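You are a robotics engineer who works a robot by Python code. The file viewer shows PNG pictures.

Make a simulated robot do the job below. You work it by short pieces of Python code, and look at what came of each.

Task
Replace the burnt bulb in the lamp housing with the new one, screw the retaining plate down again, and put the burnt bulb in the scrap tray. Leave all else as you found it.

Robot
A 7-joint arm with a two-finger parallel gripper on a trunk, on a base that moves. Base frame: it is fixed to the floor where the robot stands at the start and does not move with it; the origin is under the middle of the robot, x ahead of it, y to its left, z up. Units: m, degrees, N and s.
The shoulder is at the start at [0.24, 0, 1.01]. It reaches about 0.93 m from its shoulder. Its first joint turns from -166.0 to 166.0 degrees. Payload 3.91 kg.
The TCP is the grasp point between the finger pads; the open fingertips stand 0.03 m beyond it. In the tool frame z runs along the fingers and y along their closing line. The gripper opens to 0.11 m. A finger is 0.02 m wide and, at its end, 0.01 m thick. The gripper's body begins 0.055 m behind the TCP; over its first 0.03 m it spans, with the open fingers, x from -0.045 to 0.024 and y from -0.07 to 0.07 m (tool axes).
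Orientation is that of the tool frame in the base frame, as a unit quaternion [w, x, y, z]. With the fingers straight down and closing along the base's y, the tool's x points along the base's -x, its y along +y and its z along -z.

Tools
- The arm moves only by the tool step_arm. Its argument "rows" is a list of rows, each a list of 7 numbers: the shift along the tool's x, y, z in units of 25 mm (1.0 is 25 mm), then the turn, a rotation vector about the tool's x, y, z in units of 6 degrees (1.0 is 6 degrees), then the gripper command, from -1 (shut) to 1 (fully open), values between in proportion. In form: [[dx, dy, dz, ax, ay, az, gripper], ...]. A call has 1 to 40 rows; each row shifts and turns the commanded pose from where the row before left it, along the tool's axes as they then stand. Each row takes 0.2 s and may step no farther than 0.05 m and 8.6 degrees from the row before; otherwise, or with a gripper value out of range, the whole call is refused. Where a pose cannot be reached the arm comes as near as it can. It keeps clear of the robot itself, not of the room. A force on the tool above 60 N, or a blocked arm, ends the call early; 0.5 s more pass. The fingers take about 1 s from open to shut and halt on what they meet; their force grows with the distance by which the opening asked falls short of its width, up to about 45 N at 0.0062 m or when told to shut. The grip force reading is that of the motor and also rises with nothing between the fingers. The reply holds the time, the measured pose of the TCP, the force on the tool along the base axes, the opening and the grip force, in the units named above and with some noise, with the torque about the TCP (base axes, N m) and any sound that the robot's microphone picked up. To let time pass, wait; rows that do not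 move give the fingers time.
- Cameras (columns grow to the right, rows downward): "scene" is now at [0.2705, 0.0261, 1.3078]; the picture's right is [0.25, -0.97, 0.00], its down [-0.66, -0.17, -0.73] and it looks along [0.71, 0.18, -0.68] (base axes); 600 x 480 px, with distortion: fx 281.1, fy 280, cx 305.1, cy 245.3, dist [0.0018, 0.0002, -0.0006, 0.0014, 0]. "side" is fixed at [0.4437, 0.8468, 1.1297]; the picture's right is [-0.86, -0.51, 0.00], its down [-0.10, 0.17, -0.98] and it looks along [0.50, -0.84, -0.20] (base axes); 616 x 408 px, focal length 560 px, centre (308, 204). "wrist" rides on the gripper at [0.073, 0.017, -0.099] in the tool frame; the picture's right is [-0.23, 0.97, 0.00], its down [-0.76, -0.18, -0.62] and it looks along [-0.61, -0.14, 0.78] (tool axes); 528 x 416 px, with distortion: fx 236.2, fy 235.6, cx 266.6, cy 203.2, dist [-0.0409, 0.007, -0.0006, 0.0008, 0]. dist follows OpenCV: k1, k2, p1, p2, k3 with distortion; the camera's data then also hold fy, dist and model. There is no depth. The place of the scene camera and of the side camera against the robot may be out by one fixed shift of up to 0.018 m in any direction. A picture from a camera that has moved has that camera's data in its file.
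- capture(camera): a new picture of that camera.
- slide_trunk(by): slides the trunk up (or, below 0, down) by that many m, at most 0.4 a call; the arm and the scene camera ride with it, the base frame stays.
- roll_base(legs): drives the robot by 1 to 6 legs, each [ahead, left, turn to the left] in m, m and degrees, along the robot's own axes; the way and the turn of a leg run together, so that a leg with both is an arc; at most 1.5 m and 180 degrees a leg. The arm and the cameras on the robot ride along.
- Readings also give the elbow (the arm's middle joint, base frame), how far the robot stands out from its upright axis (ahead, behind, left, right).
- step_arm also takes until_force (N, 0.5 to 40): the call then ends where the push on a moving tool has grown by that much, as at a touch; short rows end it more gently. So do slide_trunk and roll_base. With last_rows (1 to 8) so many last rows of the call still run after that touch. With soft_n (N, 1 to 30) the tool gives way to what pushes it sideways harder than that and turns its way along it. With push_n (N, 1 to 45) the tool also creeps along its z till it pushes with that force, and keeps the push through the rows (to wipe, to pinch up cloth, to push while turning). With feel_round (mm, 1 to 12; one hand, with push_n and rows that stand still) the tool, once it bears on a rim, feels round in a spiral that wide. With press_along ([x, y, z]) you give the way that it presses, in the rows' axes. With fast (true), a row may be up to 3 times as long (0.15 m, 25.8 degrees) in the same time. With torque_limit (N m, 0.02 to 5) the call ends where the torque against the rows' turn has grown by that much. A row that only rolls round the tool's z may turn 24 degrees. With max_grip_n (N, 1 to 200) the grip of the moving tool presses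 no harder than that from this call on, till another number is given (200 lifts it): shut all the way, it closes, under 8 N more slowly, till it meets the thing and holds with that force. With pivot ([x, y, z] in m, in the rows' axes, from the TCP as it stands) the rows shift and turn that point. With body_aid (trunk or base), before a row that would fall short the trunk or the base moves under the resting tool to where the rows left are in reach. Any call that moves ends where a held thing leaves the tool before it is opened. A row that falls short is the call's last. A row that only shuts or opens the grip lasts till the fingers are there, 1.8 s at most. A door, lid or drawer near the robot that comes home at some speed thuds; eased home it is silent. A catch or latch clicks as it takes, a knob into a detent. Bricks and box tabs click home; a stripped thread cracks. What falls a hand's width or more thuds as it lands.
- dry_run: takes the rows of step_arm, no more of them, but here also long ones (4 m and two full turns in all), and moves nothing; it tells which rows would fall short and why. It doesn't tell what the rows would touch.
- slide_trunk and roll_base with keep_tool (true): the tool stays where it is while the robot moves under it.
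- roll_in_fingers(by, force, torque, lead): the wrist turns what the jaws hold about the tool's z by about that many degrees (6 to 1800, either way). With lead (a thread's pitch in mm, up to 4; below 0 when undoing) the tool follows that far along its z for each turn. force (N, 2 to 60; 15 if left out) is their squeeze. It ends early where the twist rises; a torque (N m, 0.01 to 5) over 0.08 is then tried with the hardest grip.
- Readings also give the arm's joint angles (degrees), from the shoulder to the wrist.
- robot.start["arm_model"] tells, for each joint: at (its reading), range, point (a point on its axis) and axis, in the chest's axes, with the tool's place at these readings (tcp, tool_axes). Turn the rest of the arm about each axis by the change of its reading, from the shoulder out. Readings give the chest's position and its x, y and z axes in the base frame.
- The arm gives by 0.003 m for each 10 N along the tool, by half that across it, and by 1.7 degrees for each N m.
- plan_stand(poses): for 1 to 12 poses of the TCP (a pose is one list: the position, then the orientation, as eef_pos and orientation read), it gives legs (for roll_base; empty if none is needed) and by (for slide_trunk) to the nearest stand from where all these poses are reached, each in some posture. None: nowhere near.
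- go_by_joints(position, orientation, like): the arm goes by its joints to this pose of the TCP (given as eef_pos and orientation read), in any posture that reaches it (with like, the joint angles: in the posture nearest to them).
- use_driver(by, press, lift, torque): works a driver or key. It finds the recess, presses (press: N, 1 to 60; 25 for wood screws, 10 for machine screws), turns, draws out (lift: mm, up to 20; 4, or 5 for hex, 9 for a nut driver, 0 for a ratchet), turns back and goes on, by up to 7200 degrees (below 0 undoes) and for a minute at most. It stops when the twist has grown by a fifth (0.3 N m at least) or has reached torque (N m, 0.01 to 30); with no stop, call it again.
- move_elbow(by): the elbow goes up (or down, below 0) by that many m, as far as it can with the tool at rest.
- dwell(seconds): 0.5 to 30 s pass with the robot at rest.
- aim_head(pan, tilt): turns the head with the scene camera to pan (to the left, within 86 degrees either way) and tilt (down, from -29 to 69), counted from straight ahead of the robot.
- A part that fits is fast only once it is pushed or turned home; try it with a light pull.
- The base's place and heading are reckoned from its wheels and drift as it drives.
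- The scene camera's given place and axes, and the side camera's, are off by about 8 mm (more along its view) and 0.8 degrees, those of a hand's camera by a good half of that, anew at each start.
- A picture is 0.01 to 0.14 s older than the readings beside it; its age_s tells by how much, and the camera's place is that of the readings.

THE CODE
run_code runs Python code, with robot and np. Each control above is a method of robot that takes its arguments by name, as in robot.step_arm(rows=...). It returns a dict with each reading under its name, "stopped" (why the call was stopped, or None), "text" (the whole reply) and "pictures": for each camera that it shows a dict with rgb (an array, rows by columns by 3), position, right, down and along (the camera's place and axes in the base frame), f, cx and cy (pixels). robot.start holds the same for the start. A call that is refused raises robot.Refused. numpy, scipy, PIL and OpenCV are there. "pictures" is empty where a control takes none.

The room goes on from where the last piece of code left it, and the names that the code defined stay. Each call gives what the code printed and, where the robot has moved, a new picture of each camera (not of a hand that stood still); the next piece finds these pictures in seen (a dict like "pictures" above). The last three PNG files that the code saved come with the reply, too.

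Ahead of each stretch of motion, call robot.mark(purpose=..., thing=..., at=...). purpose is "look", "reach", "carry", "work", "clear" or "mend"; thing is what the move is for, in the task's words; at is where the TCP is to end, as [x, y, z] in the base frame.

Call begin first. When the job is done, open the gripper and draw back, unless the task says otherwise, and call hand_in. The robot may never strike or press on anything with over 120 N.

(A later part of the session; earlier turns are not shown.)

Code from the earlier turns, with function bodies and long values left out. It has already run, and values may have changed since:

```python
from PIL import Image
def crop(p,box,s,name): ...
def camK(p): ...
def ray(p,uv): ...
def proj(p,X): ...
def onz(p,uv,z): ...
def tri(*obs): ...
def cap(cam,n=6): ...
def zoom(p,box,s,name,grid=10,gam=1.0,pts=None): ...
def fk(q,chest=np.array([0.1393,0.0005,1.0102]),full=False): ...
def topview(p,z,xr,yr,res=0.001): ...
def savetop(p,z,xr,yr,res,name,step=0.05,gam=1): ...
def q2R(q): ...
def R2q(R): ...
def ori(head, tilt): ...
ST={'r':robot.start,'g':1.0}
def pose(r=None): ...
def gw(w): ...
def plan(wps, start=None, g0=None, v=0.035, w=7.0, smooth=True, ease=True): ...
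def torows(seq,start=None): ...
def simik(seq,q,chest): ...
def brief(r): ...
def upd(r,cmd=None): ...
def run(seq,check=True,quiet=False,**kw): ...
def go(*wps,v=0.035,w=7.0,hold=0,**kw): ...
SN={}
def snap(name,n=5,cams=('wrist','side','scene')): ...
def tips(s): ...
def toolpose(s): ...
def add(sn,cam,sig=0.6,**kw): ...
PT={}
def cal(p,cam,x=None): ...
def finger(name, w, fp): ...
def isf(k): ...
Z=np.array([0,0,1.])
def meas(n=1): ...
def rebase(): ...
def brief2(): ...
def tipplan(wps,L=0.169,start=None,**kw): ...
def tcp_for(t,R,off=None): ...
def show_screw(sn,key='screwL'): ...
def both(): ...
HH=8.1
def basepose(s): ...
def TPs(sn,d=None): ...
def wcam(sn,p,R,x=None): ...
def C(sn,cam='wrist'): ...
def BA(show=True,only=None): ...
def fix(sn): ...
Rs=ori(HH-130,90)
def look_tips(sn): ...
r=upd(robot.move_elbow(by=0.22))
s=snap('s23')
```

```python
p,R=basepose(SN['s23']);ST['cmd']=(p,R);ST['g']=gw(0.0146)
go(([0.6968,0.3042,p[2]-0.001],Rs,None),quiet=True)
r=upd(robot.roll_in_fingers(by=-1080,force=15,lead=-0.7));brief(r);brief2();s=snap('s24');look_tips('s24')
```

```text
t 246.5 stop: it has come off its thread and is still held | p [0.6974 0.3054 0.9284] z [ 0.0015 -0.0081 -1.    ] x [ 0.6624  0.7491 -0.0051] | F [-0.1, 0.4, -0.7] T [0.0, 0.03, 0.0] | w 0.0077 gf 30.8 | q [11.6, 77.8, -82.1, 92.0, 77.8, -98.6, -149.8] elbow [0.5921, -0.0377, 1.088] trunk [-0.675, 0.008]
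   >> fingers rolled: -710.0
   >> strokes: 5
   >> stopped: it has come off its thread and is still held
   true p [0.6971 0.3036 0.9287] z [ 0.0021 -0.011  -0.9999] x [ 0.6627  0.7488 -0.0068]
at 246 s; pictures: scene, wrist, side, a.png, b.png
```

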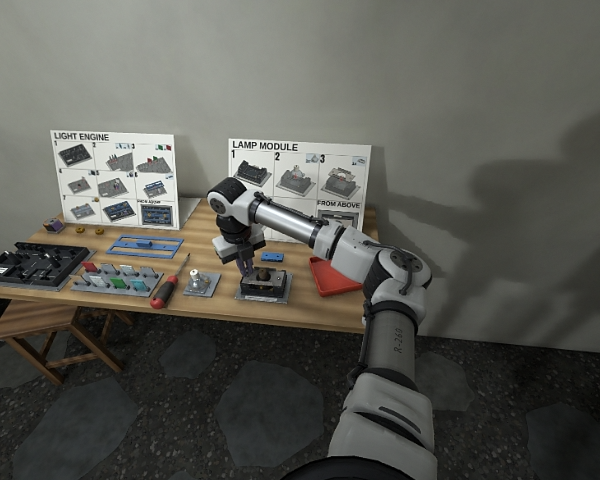

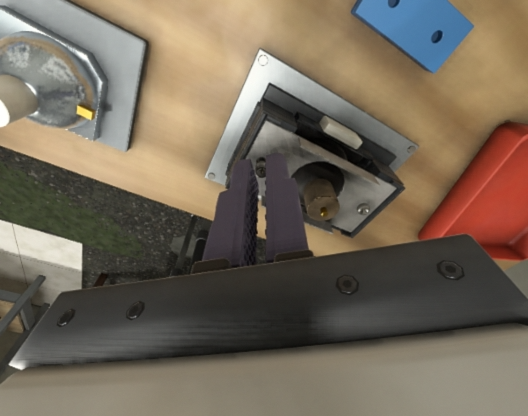

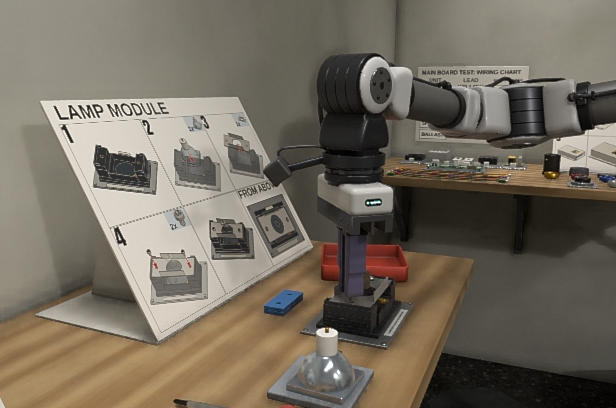

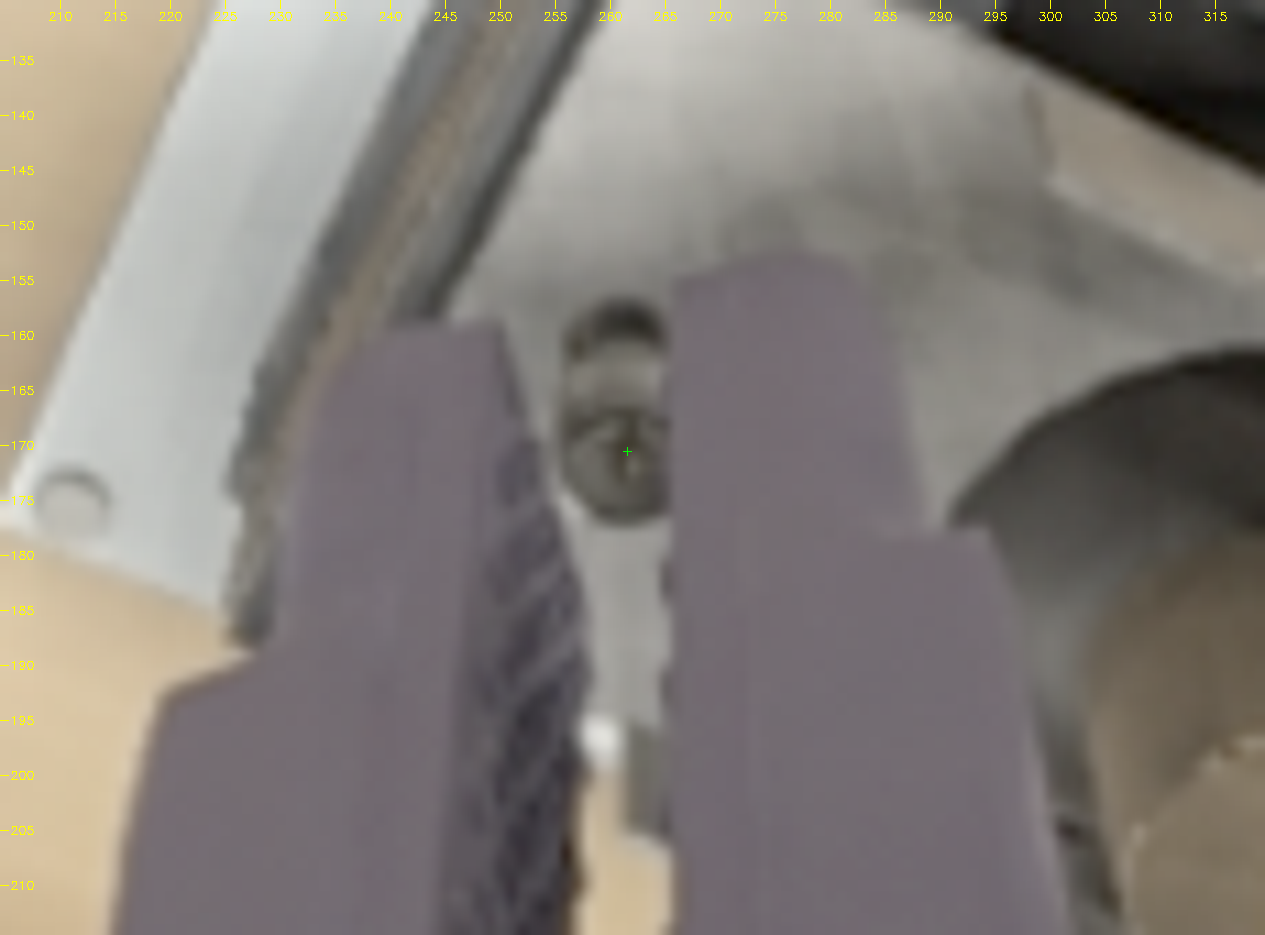

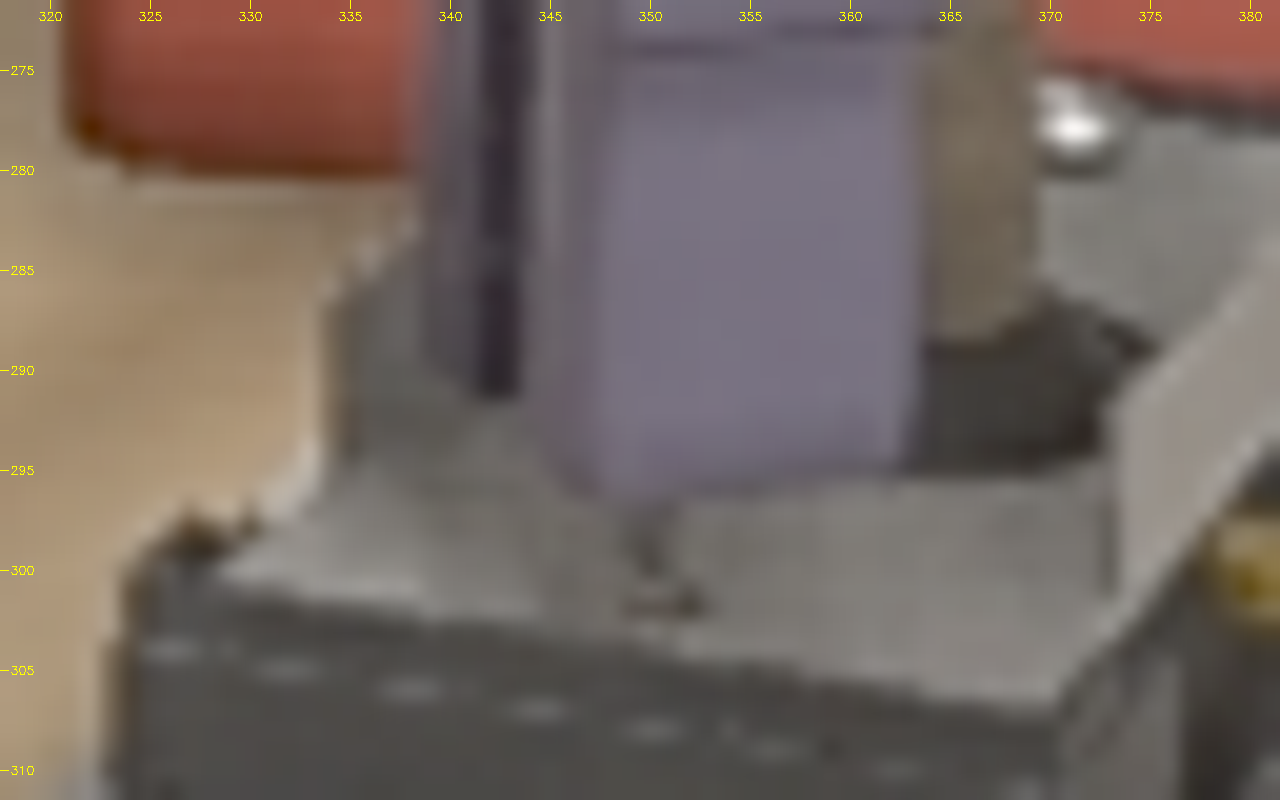

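```python
p,R=basepose(SN['s24']);ST['cmd']=(p,R);ST['g']=-1
Rk=ori(HH-90,90);h=PT['holeL'];t=np.array([h[0],h[1],0.8604+0.0395+0.005])
robot.mark(purpose='carry',thing='left screw',at=list(t-Z*0.012))
go((p+Z*0.028,ori(40,90),None),(np.array([0.78,0.298,0.955]),ori(-50,90),None),(t+Z*0.015,ori(HH-85,90),None),(t,Rk,None),v=0.015,w=8,max_grip_n=20);brief2()
s=snap('s25',10)
def look_hole(sn,H):
    s=SN[sn];p,R=basepose(s);t=p+R@np.array([0,0,0.039])
    zoom(s['wrist'],(235,140,290,190),22,'a.png',gam=0.6,grid=5,pts=proj(C(sn),[t,H]))
    u,v=proj(C(sn,'side'),H)[0].round().astype(int)
    zoom(s['side'],(u-22,v-25,u+22,v+10),26,'b.png',gam=0.7,grid=5,pts=proj(C(sn,'side'),[t,H]))
    print('tip',t,'hole',H,proj(C(sn),[t,H]),proj(C(sn,'side'),[t,H]))
look_hole('s25',h)
```

```text
t 250.7 stop: None | p [0.8015 0.2942 0.905 ] z [ 0. -0. -1.] x [ 0.1424 -0.9898  0.    ] | F [-0.1, 0.6, -0.4] T [-0.02, -0.01, 0.0] | w 0.0077 gf 31.1 | q [4.9, 74.4, -73.2, 68.0, 69.1, -99.0, -39.0] elbow [0.5903, 0.0016, 1.0672] trunk [-0.668, 0.014]
   >> joints allow a turn about the tool's z of: [220.0, -130.0]
   err [-2.134  -0.0323  0.1   ] [0.     0.     0.0885]
   true p [0.8017 0.2938 0.9044] z [-0.0016  0.0025 -1.    ] x [ 0.1441 -0.9896 -0.0027] ('err', array([-1.9, -0.4, -0.5]), array([0.14, 0.09, 0.19]))
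tip [0.8016 0.2941 0.8657] hole [0.8036 0.2942 0.8604] [[261.6697 163.1374]
 [258.6138 159.5749]] [[279.7656 298.9125]
 [278.375  302.5473]]
at 251 s; pictures: scene, wrist, side, a.png, b.png
```

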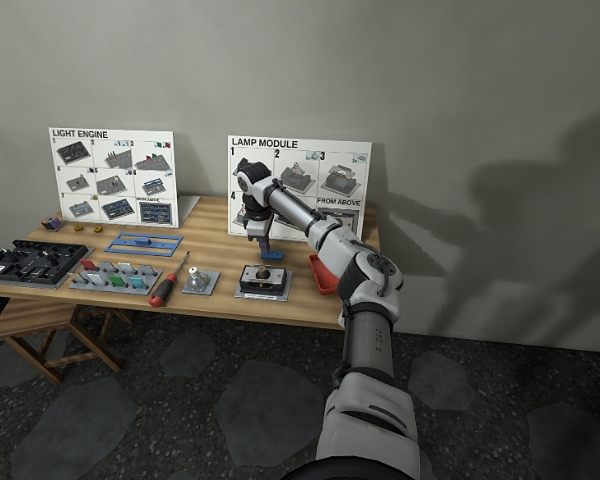

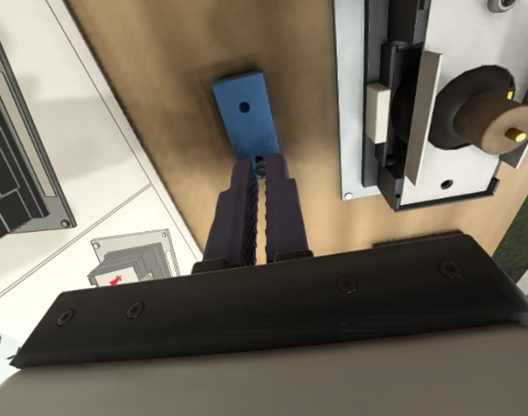

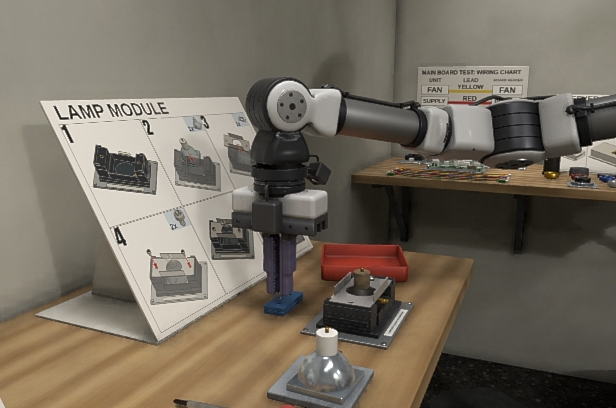

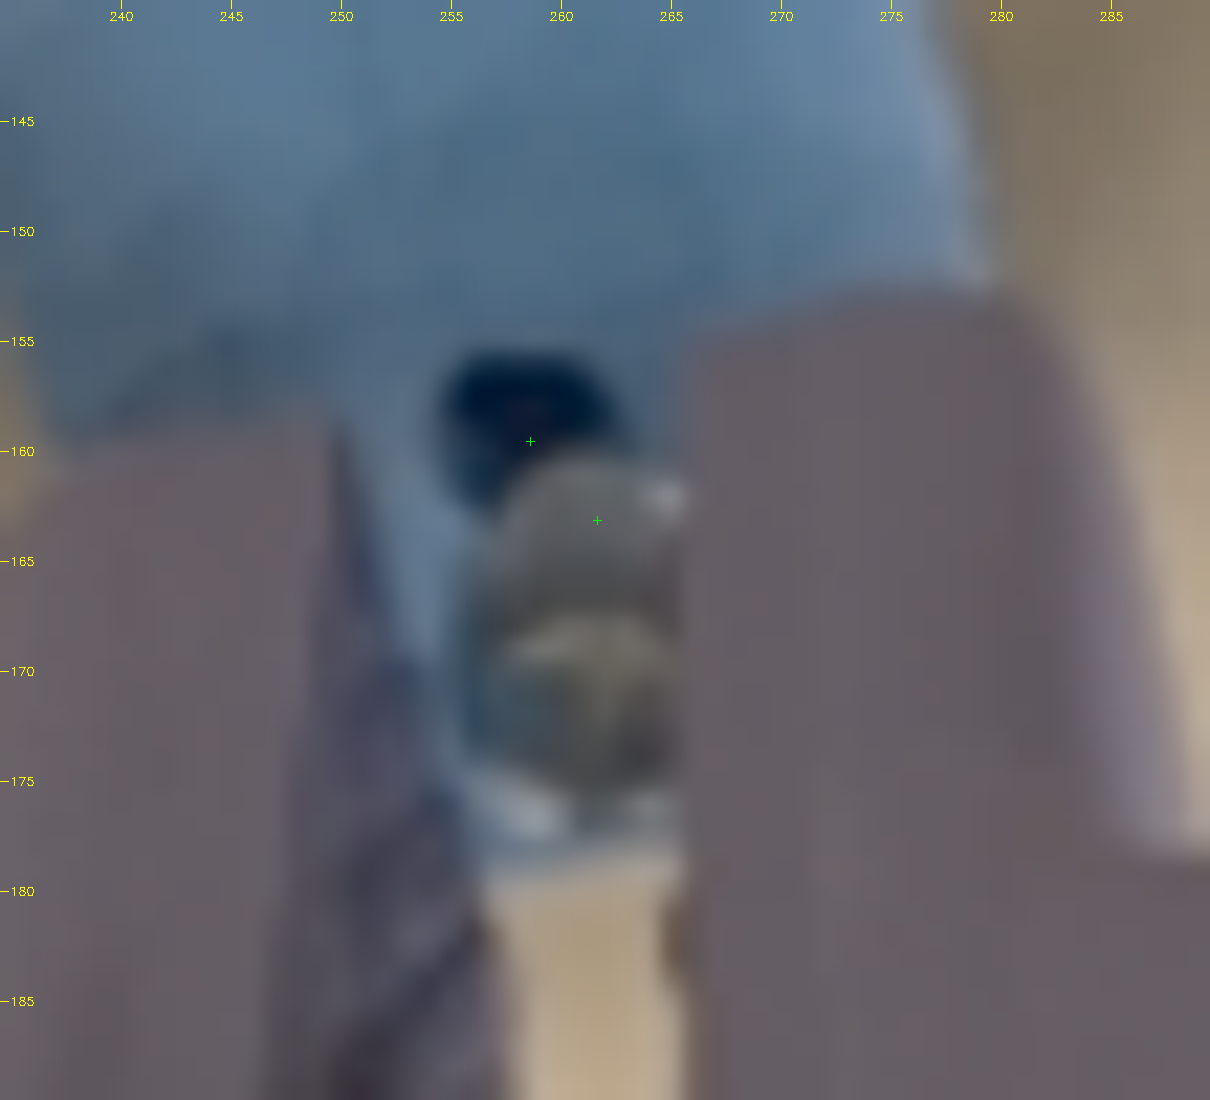

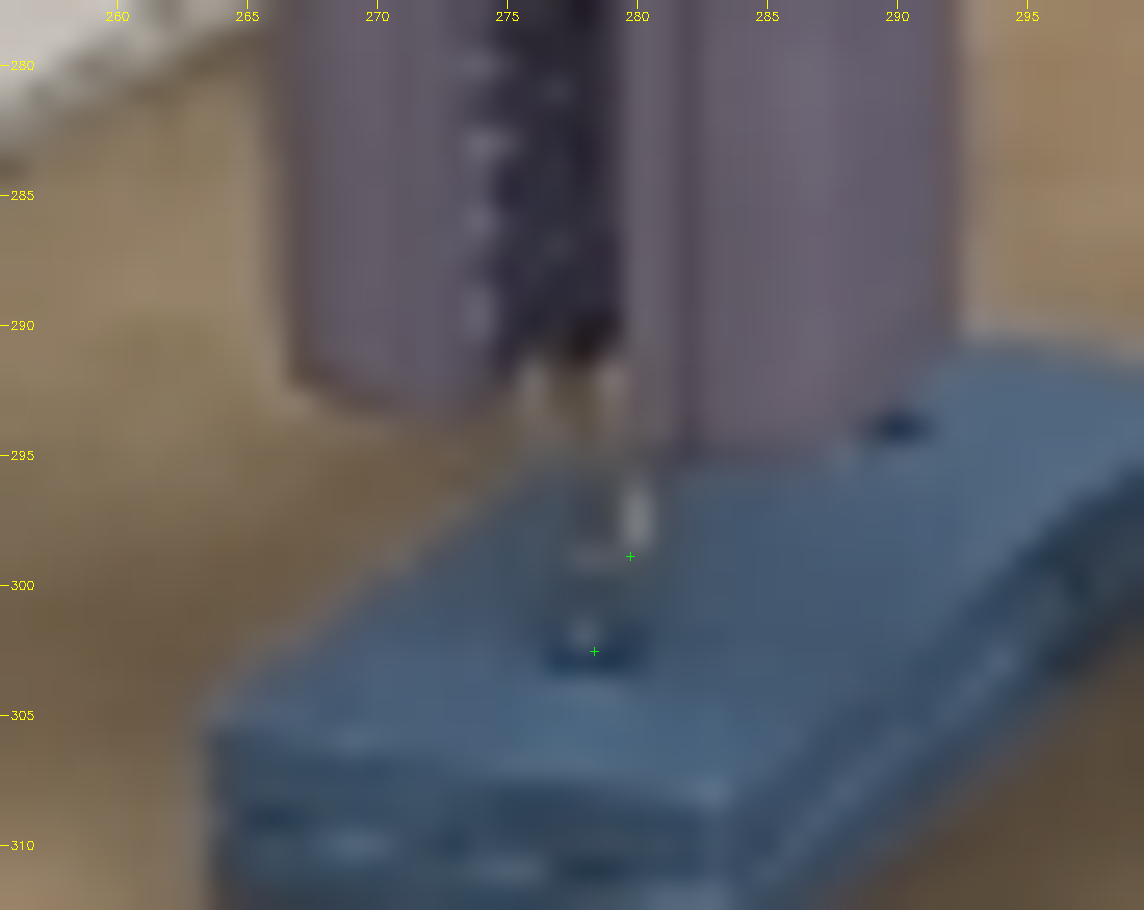

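```python
sd=cap('side',40);w=cap('wrist',40)
def stretch(a,lo=1,hi=99):
    a=a.astype(float);l,h=np.percentile(a,[lo,hi]);return np.clip((a-l)/(h-l)*255,0,255).astype(np.uint8)
A=np.hstack([stretch(x['rgb'][286:310,268:290]) for x in (SN['s19']['side'],sd)])
Image.fromarray(A).resize((44*28,24*28),Image.BICUBIC).save('a.png')
print(sd['rgb'][293:306,274:284,0]);print(SN['s19']['side']['rgb'][299:306,274:284,0])
Image.fromarray(stretch(w['rgb'][150:182,248:272])).resize((24*30,32*30),Image.BICUBIC).save('b.png')
```

```text
[[51 59 78 59 57 77 65 63 51 63]
 [62 63 71 69 58 69 63 61 45 58]
 [64 62 62 58 55 58 52 45 37 46]
 [62 59 48 46 44 46 59 42 45 45]
 [56 45 39 40 35 42 81 45 41 40]
 [45 39 39 38 37 42 81 44 38 38]
 [40 36 38 37 50 50 47 39 39 39]
 [39 36 36 32 33 33 37 35 38 38]
 [39 36 33 31 34 30 33 33 37 38]
 [39 37 31 26 46 24 22 32 34 35]
 [44 38 36 19 20 14 23 35 36 37]
 [42 41 44 45 49 46 39 39 37 38]
 [42 41 43 44 47 47 45 41 41 43]]
[[68 66 65 65 64 64 64 65 64 64]
 [66 66 66 65 65 66 66 64 64 64]
 [67 68 69 70 71 72 68 67 64 65]
 [67 69 53 47 47 28 37 68 66 65]
 [67 68 40 23 23 19 44 69 66 65]
 [67 69 70 72 74 72 69 67 65 64]
 [68 68 68 68 67 67 65 65 65 65]]
at 251 s; pictures: a.png, b.png
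```

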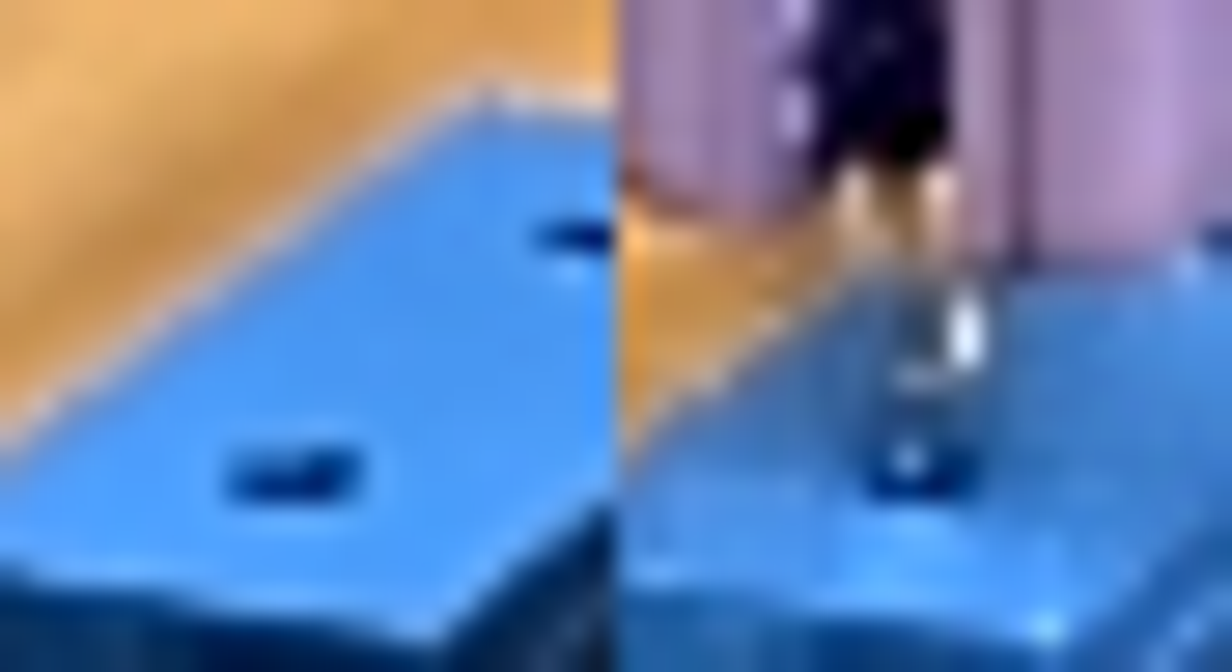

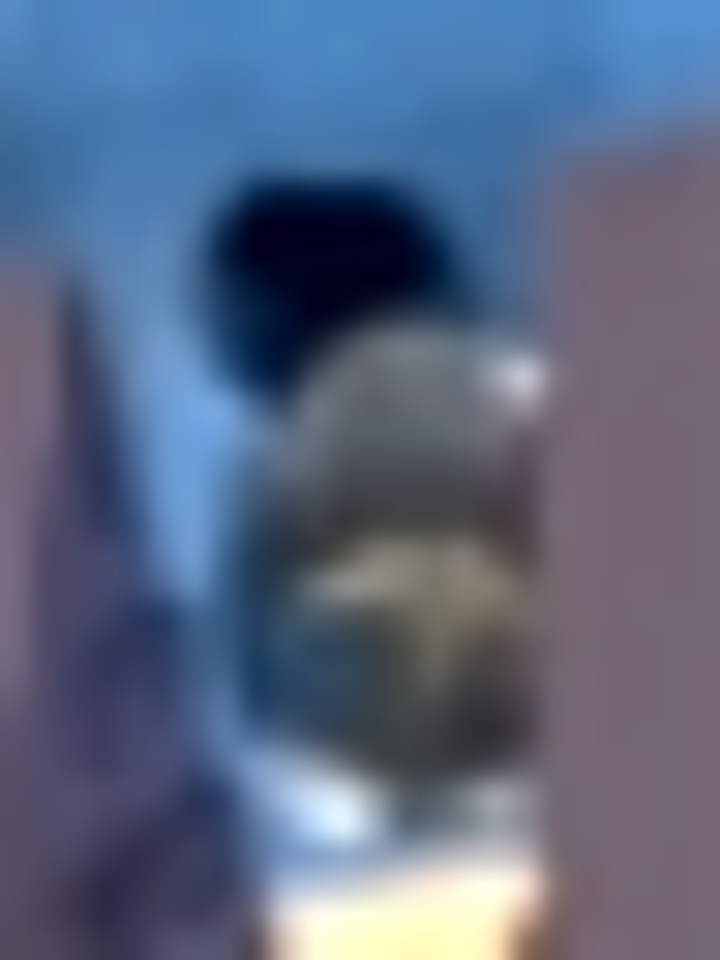

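```python
p,R=ST['cmd'];q=p+np.array([0.0019,0.0002,-0.002])
seq=plan([(q,R,None)],ease=False)+plan([(q-Z*0.014,R,None)],start=(q,R),v=0.0015,ease=False)
r=run(seq,until_force=2.5);brief2();s=snap('s26',10);look_hole('s26',h)
```

```text
t 252.9 stop: stopped in row 9: the force on the tool changed by as much as was asked; the commanded pose now lies on the row's line, as far along as the tool got | p [0.8057 0.2942 0.8957] z [ 0. -0. -1.] x [ 0.1439 -0.9896  0.    ] | F [0.4, 0.0, 0.8] T [0.0, 0.0, 0.01] | w 0.0077 gf 30.7 | q [4.5, 73.8, -73.4, 66.9, 68.4, -98.1, -39.8] elbow [0.5902, 0.0055, 1.0614] trunk [-0.668, 0.015]
   >> joints allow a turn about the tool's z of: [220.0, -130.0]
   >> stopped in row 9: the force on the tool changed by as much as was asked; the commanded pose now lies on the row's line, as far along as the tool got
   err [ 0.166  -0.2323  6.8   ] [0.     0.     0.1752]
   true p [0.8065 0.2951 0.8961] z [ 0.0005  0.004  -1.    ] x [ 0.1449 -0.9894 -0.0039] 
tip [0.8061 0.2947 0.8569] hole [0.8036 0.2942 0.8604] [[261.6697 163.1374]
 [265.545  164.9255]] [[276.5694 304.8515]
 [278.375  302.5473]]
at 253 s; pictures: scene, wrist, side, a.png, b.png
```

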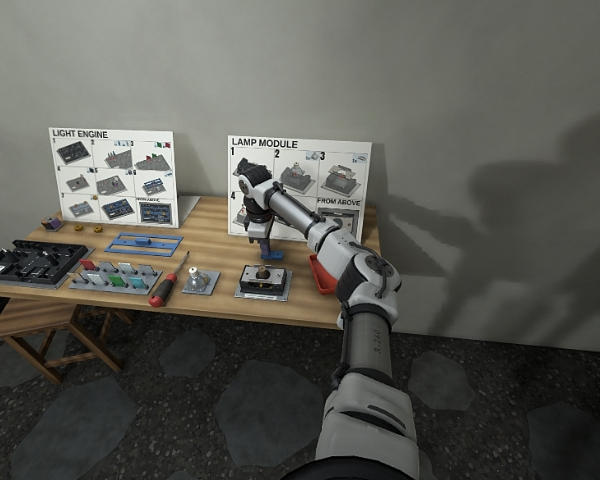

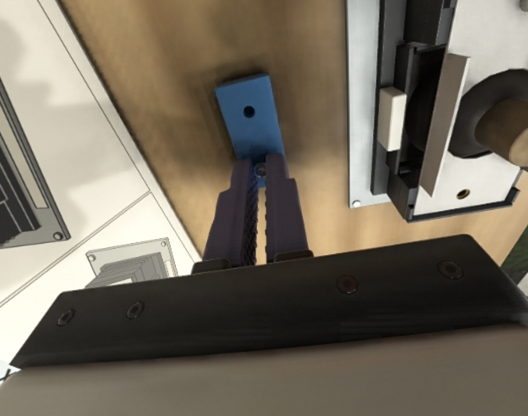

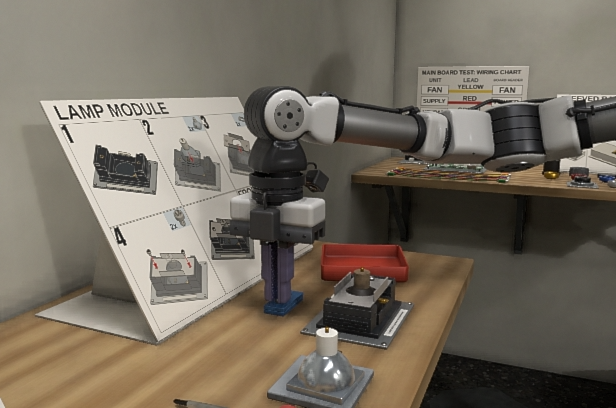

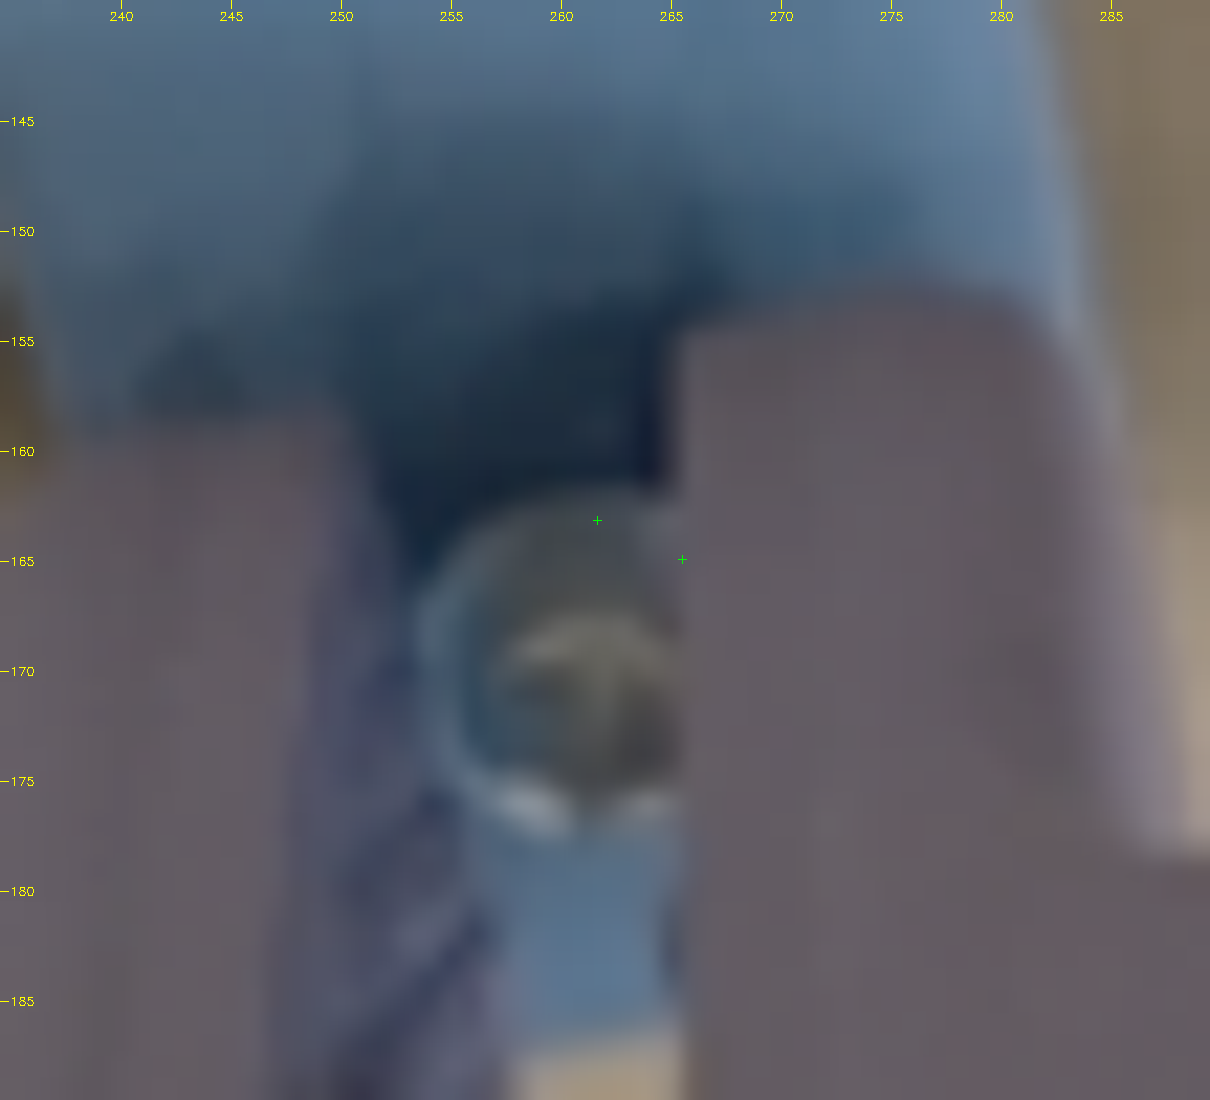

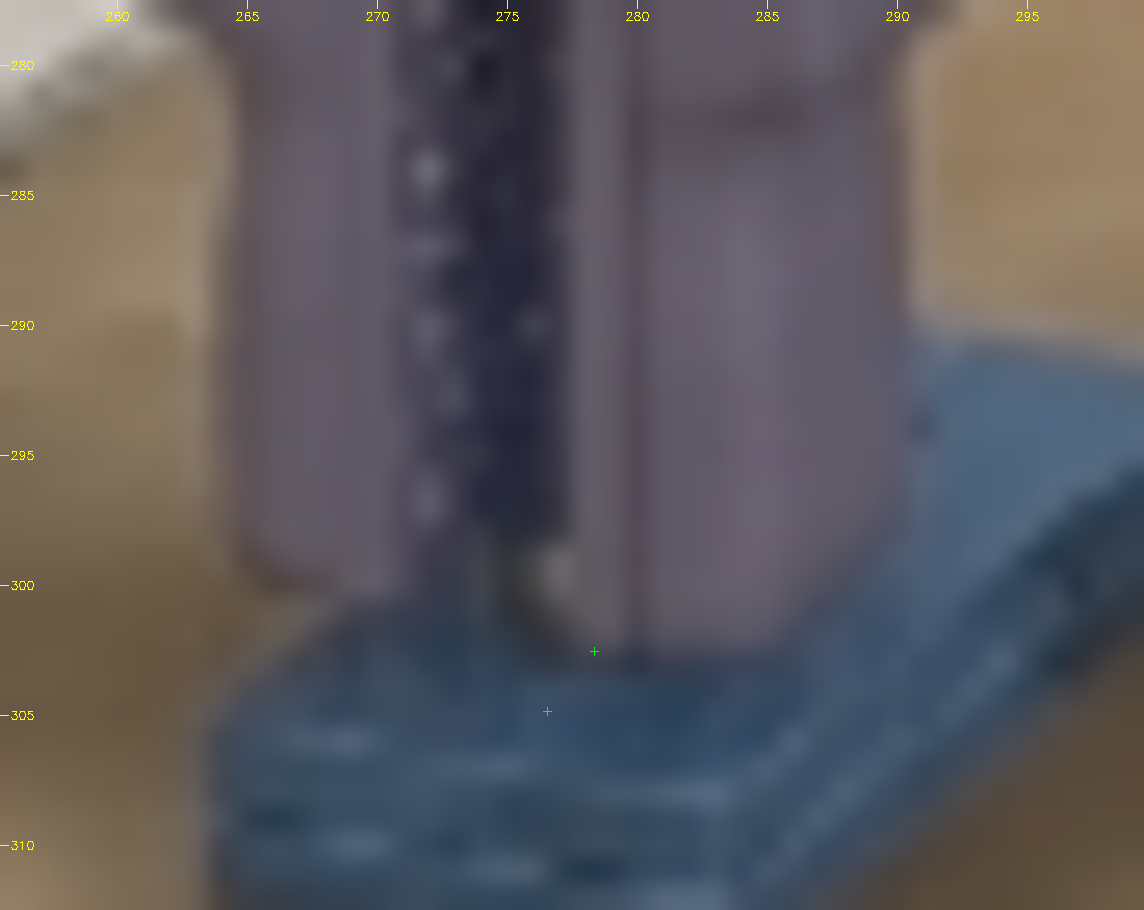

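```python
p,R=basepose(SN['s26']);ST['cmd']=(p,R)
robot.mark(purpose='clear',thing='left screw',at=list(p+Z*0.03))
q=p+np.array([-0.0005,0,0]);run([[q,R,-1],[q,R,gw(0.016)],[q,R,gw(0.016)],[q,R,gw(0.016)]]);s=snap('s27',10);look_hole('s27',h)
```

```text
t 254.0 stop: None | p [0.8052 0.2942 0.8957] z [-0.0002  0.0028 -1.    ] x [ 0.1396 -0.9902 -0.0028] | F [-0.4, 0.2, -0.7] T [-0.03, 0.02, 0.04] | w 0.0153 gf 0.1 | q [4.6, 73.7, -73.4, 67.1, 68.4, -98.2, -39.5] elbow [0.5918, 0.0069, 1.0605] trunk [-0.668, 0.015]
   >> mean force: [0.24, 0.24, -0.09]
   >> joints allow a turn about the tool's z of: [220.0, -130.0]
   err [-0.3942 -0.4464 -0.203 ] [ 0.0457  0.0251 -0.2762]
tip [0.8043 0.2944 0.8564] hole [0.8036 0.2942 0.8604] [[261.6697 163.1374]
 [262.6682 166.024 ]] [[277.8674 305.4601]
 [278.375  302.5473]]
at 254 s; pictures: scene, wrist, side, a.png, b.png
```

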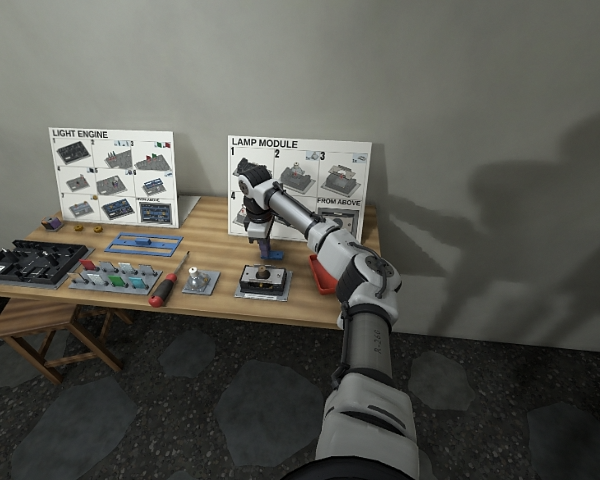

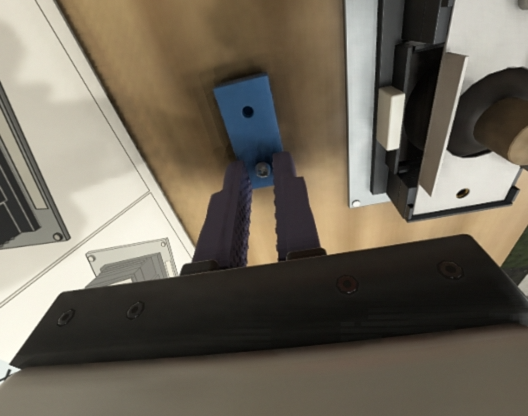

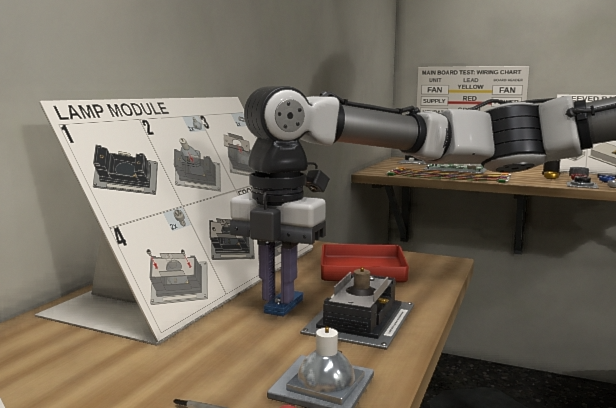

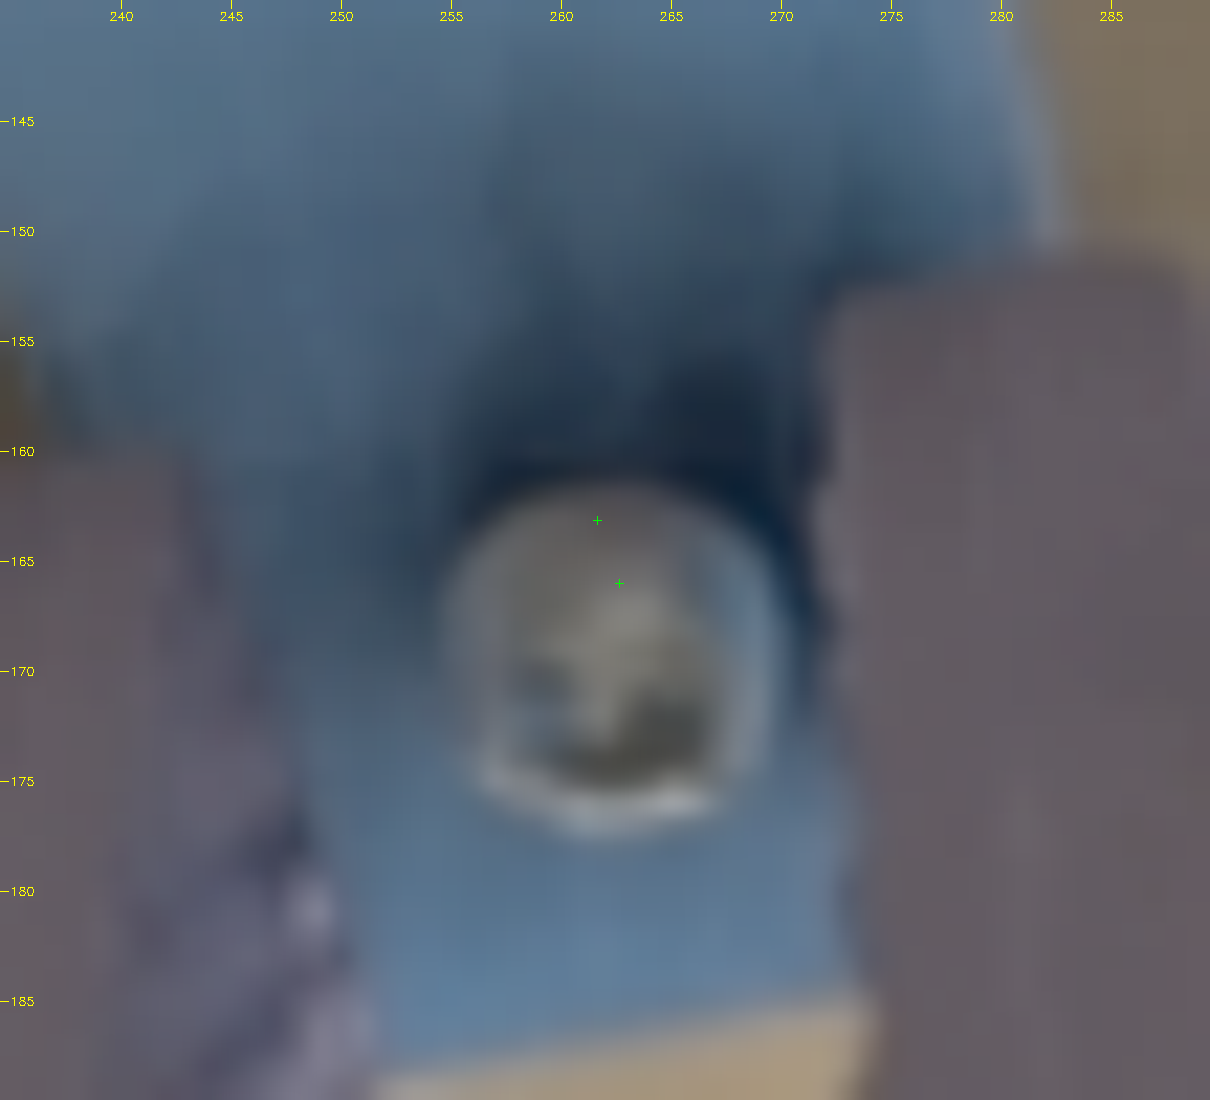

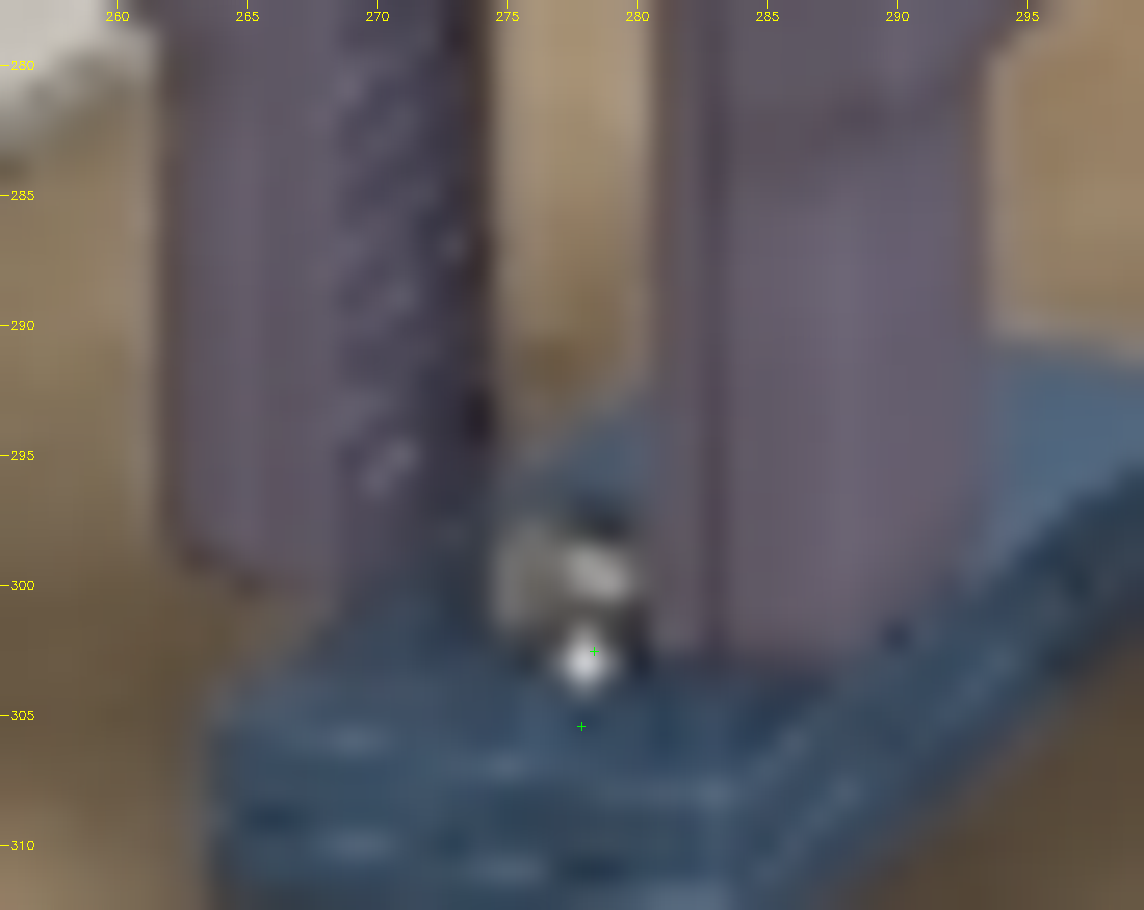

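```python
RACK_L=basepose(SN['s27']);p,R=ST['cmd'];t=PT['screwR'];Rs=ori(HH-130,90)
robot.mark(purpose='reach',thing='right screw',at=[t[0],t[1],0.921])
go((p+Z*0.04,None,None),([0.75,0.235,0.955],ori(HH-115,90),None),([t[0],t[1],0.945],Rs,None),([t[0],t[1],0.928],Rs,None),v=0.018,quiet=True)
r=upd(robot.move_elbow(by=0.18),ST['cmd']);brief(r);brief2();s=snap('s28');look_tips('s28')
```

```text
t 258.6 stop: None | p [0.7069 0.22   0.9285] z [-0.0025 -0.0037 -1.    ] x [-0.5314 -0.8471  0.0045] | F [-0.3, 0.0, -0.4] T [0.03, 0.0, 0.04] | w 0.0153 gf 0.0 | q [19.8, 111.0, -112.1, 99.8, 108.8, -66.2, 13.9] elbow [0.5729, -0.082, 1.2686] trunk [-0.668, 0.015]
   true p [0.7059 0.2206 0.9274] z [-0.0042 -0.0016 -1.    ] x [-0.5281 -0.8492  0.0035] ('err', array([-2.1, -0.6, -0.6]), array([-0.09,  0.24,  0.02]))
at 259 s; pictures: scene, wrist, side, a.png, b.png
```

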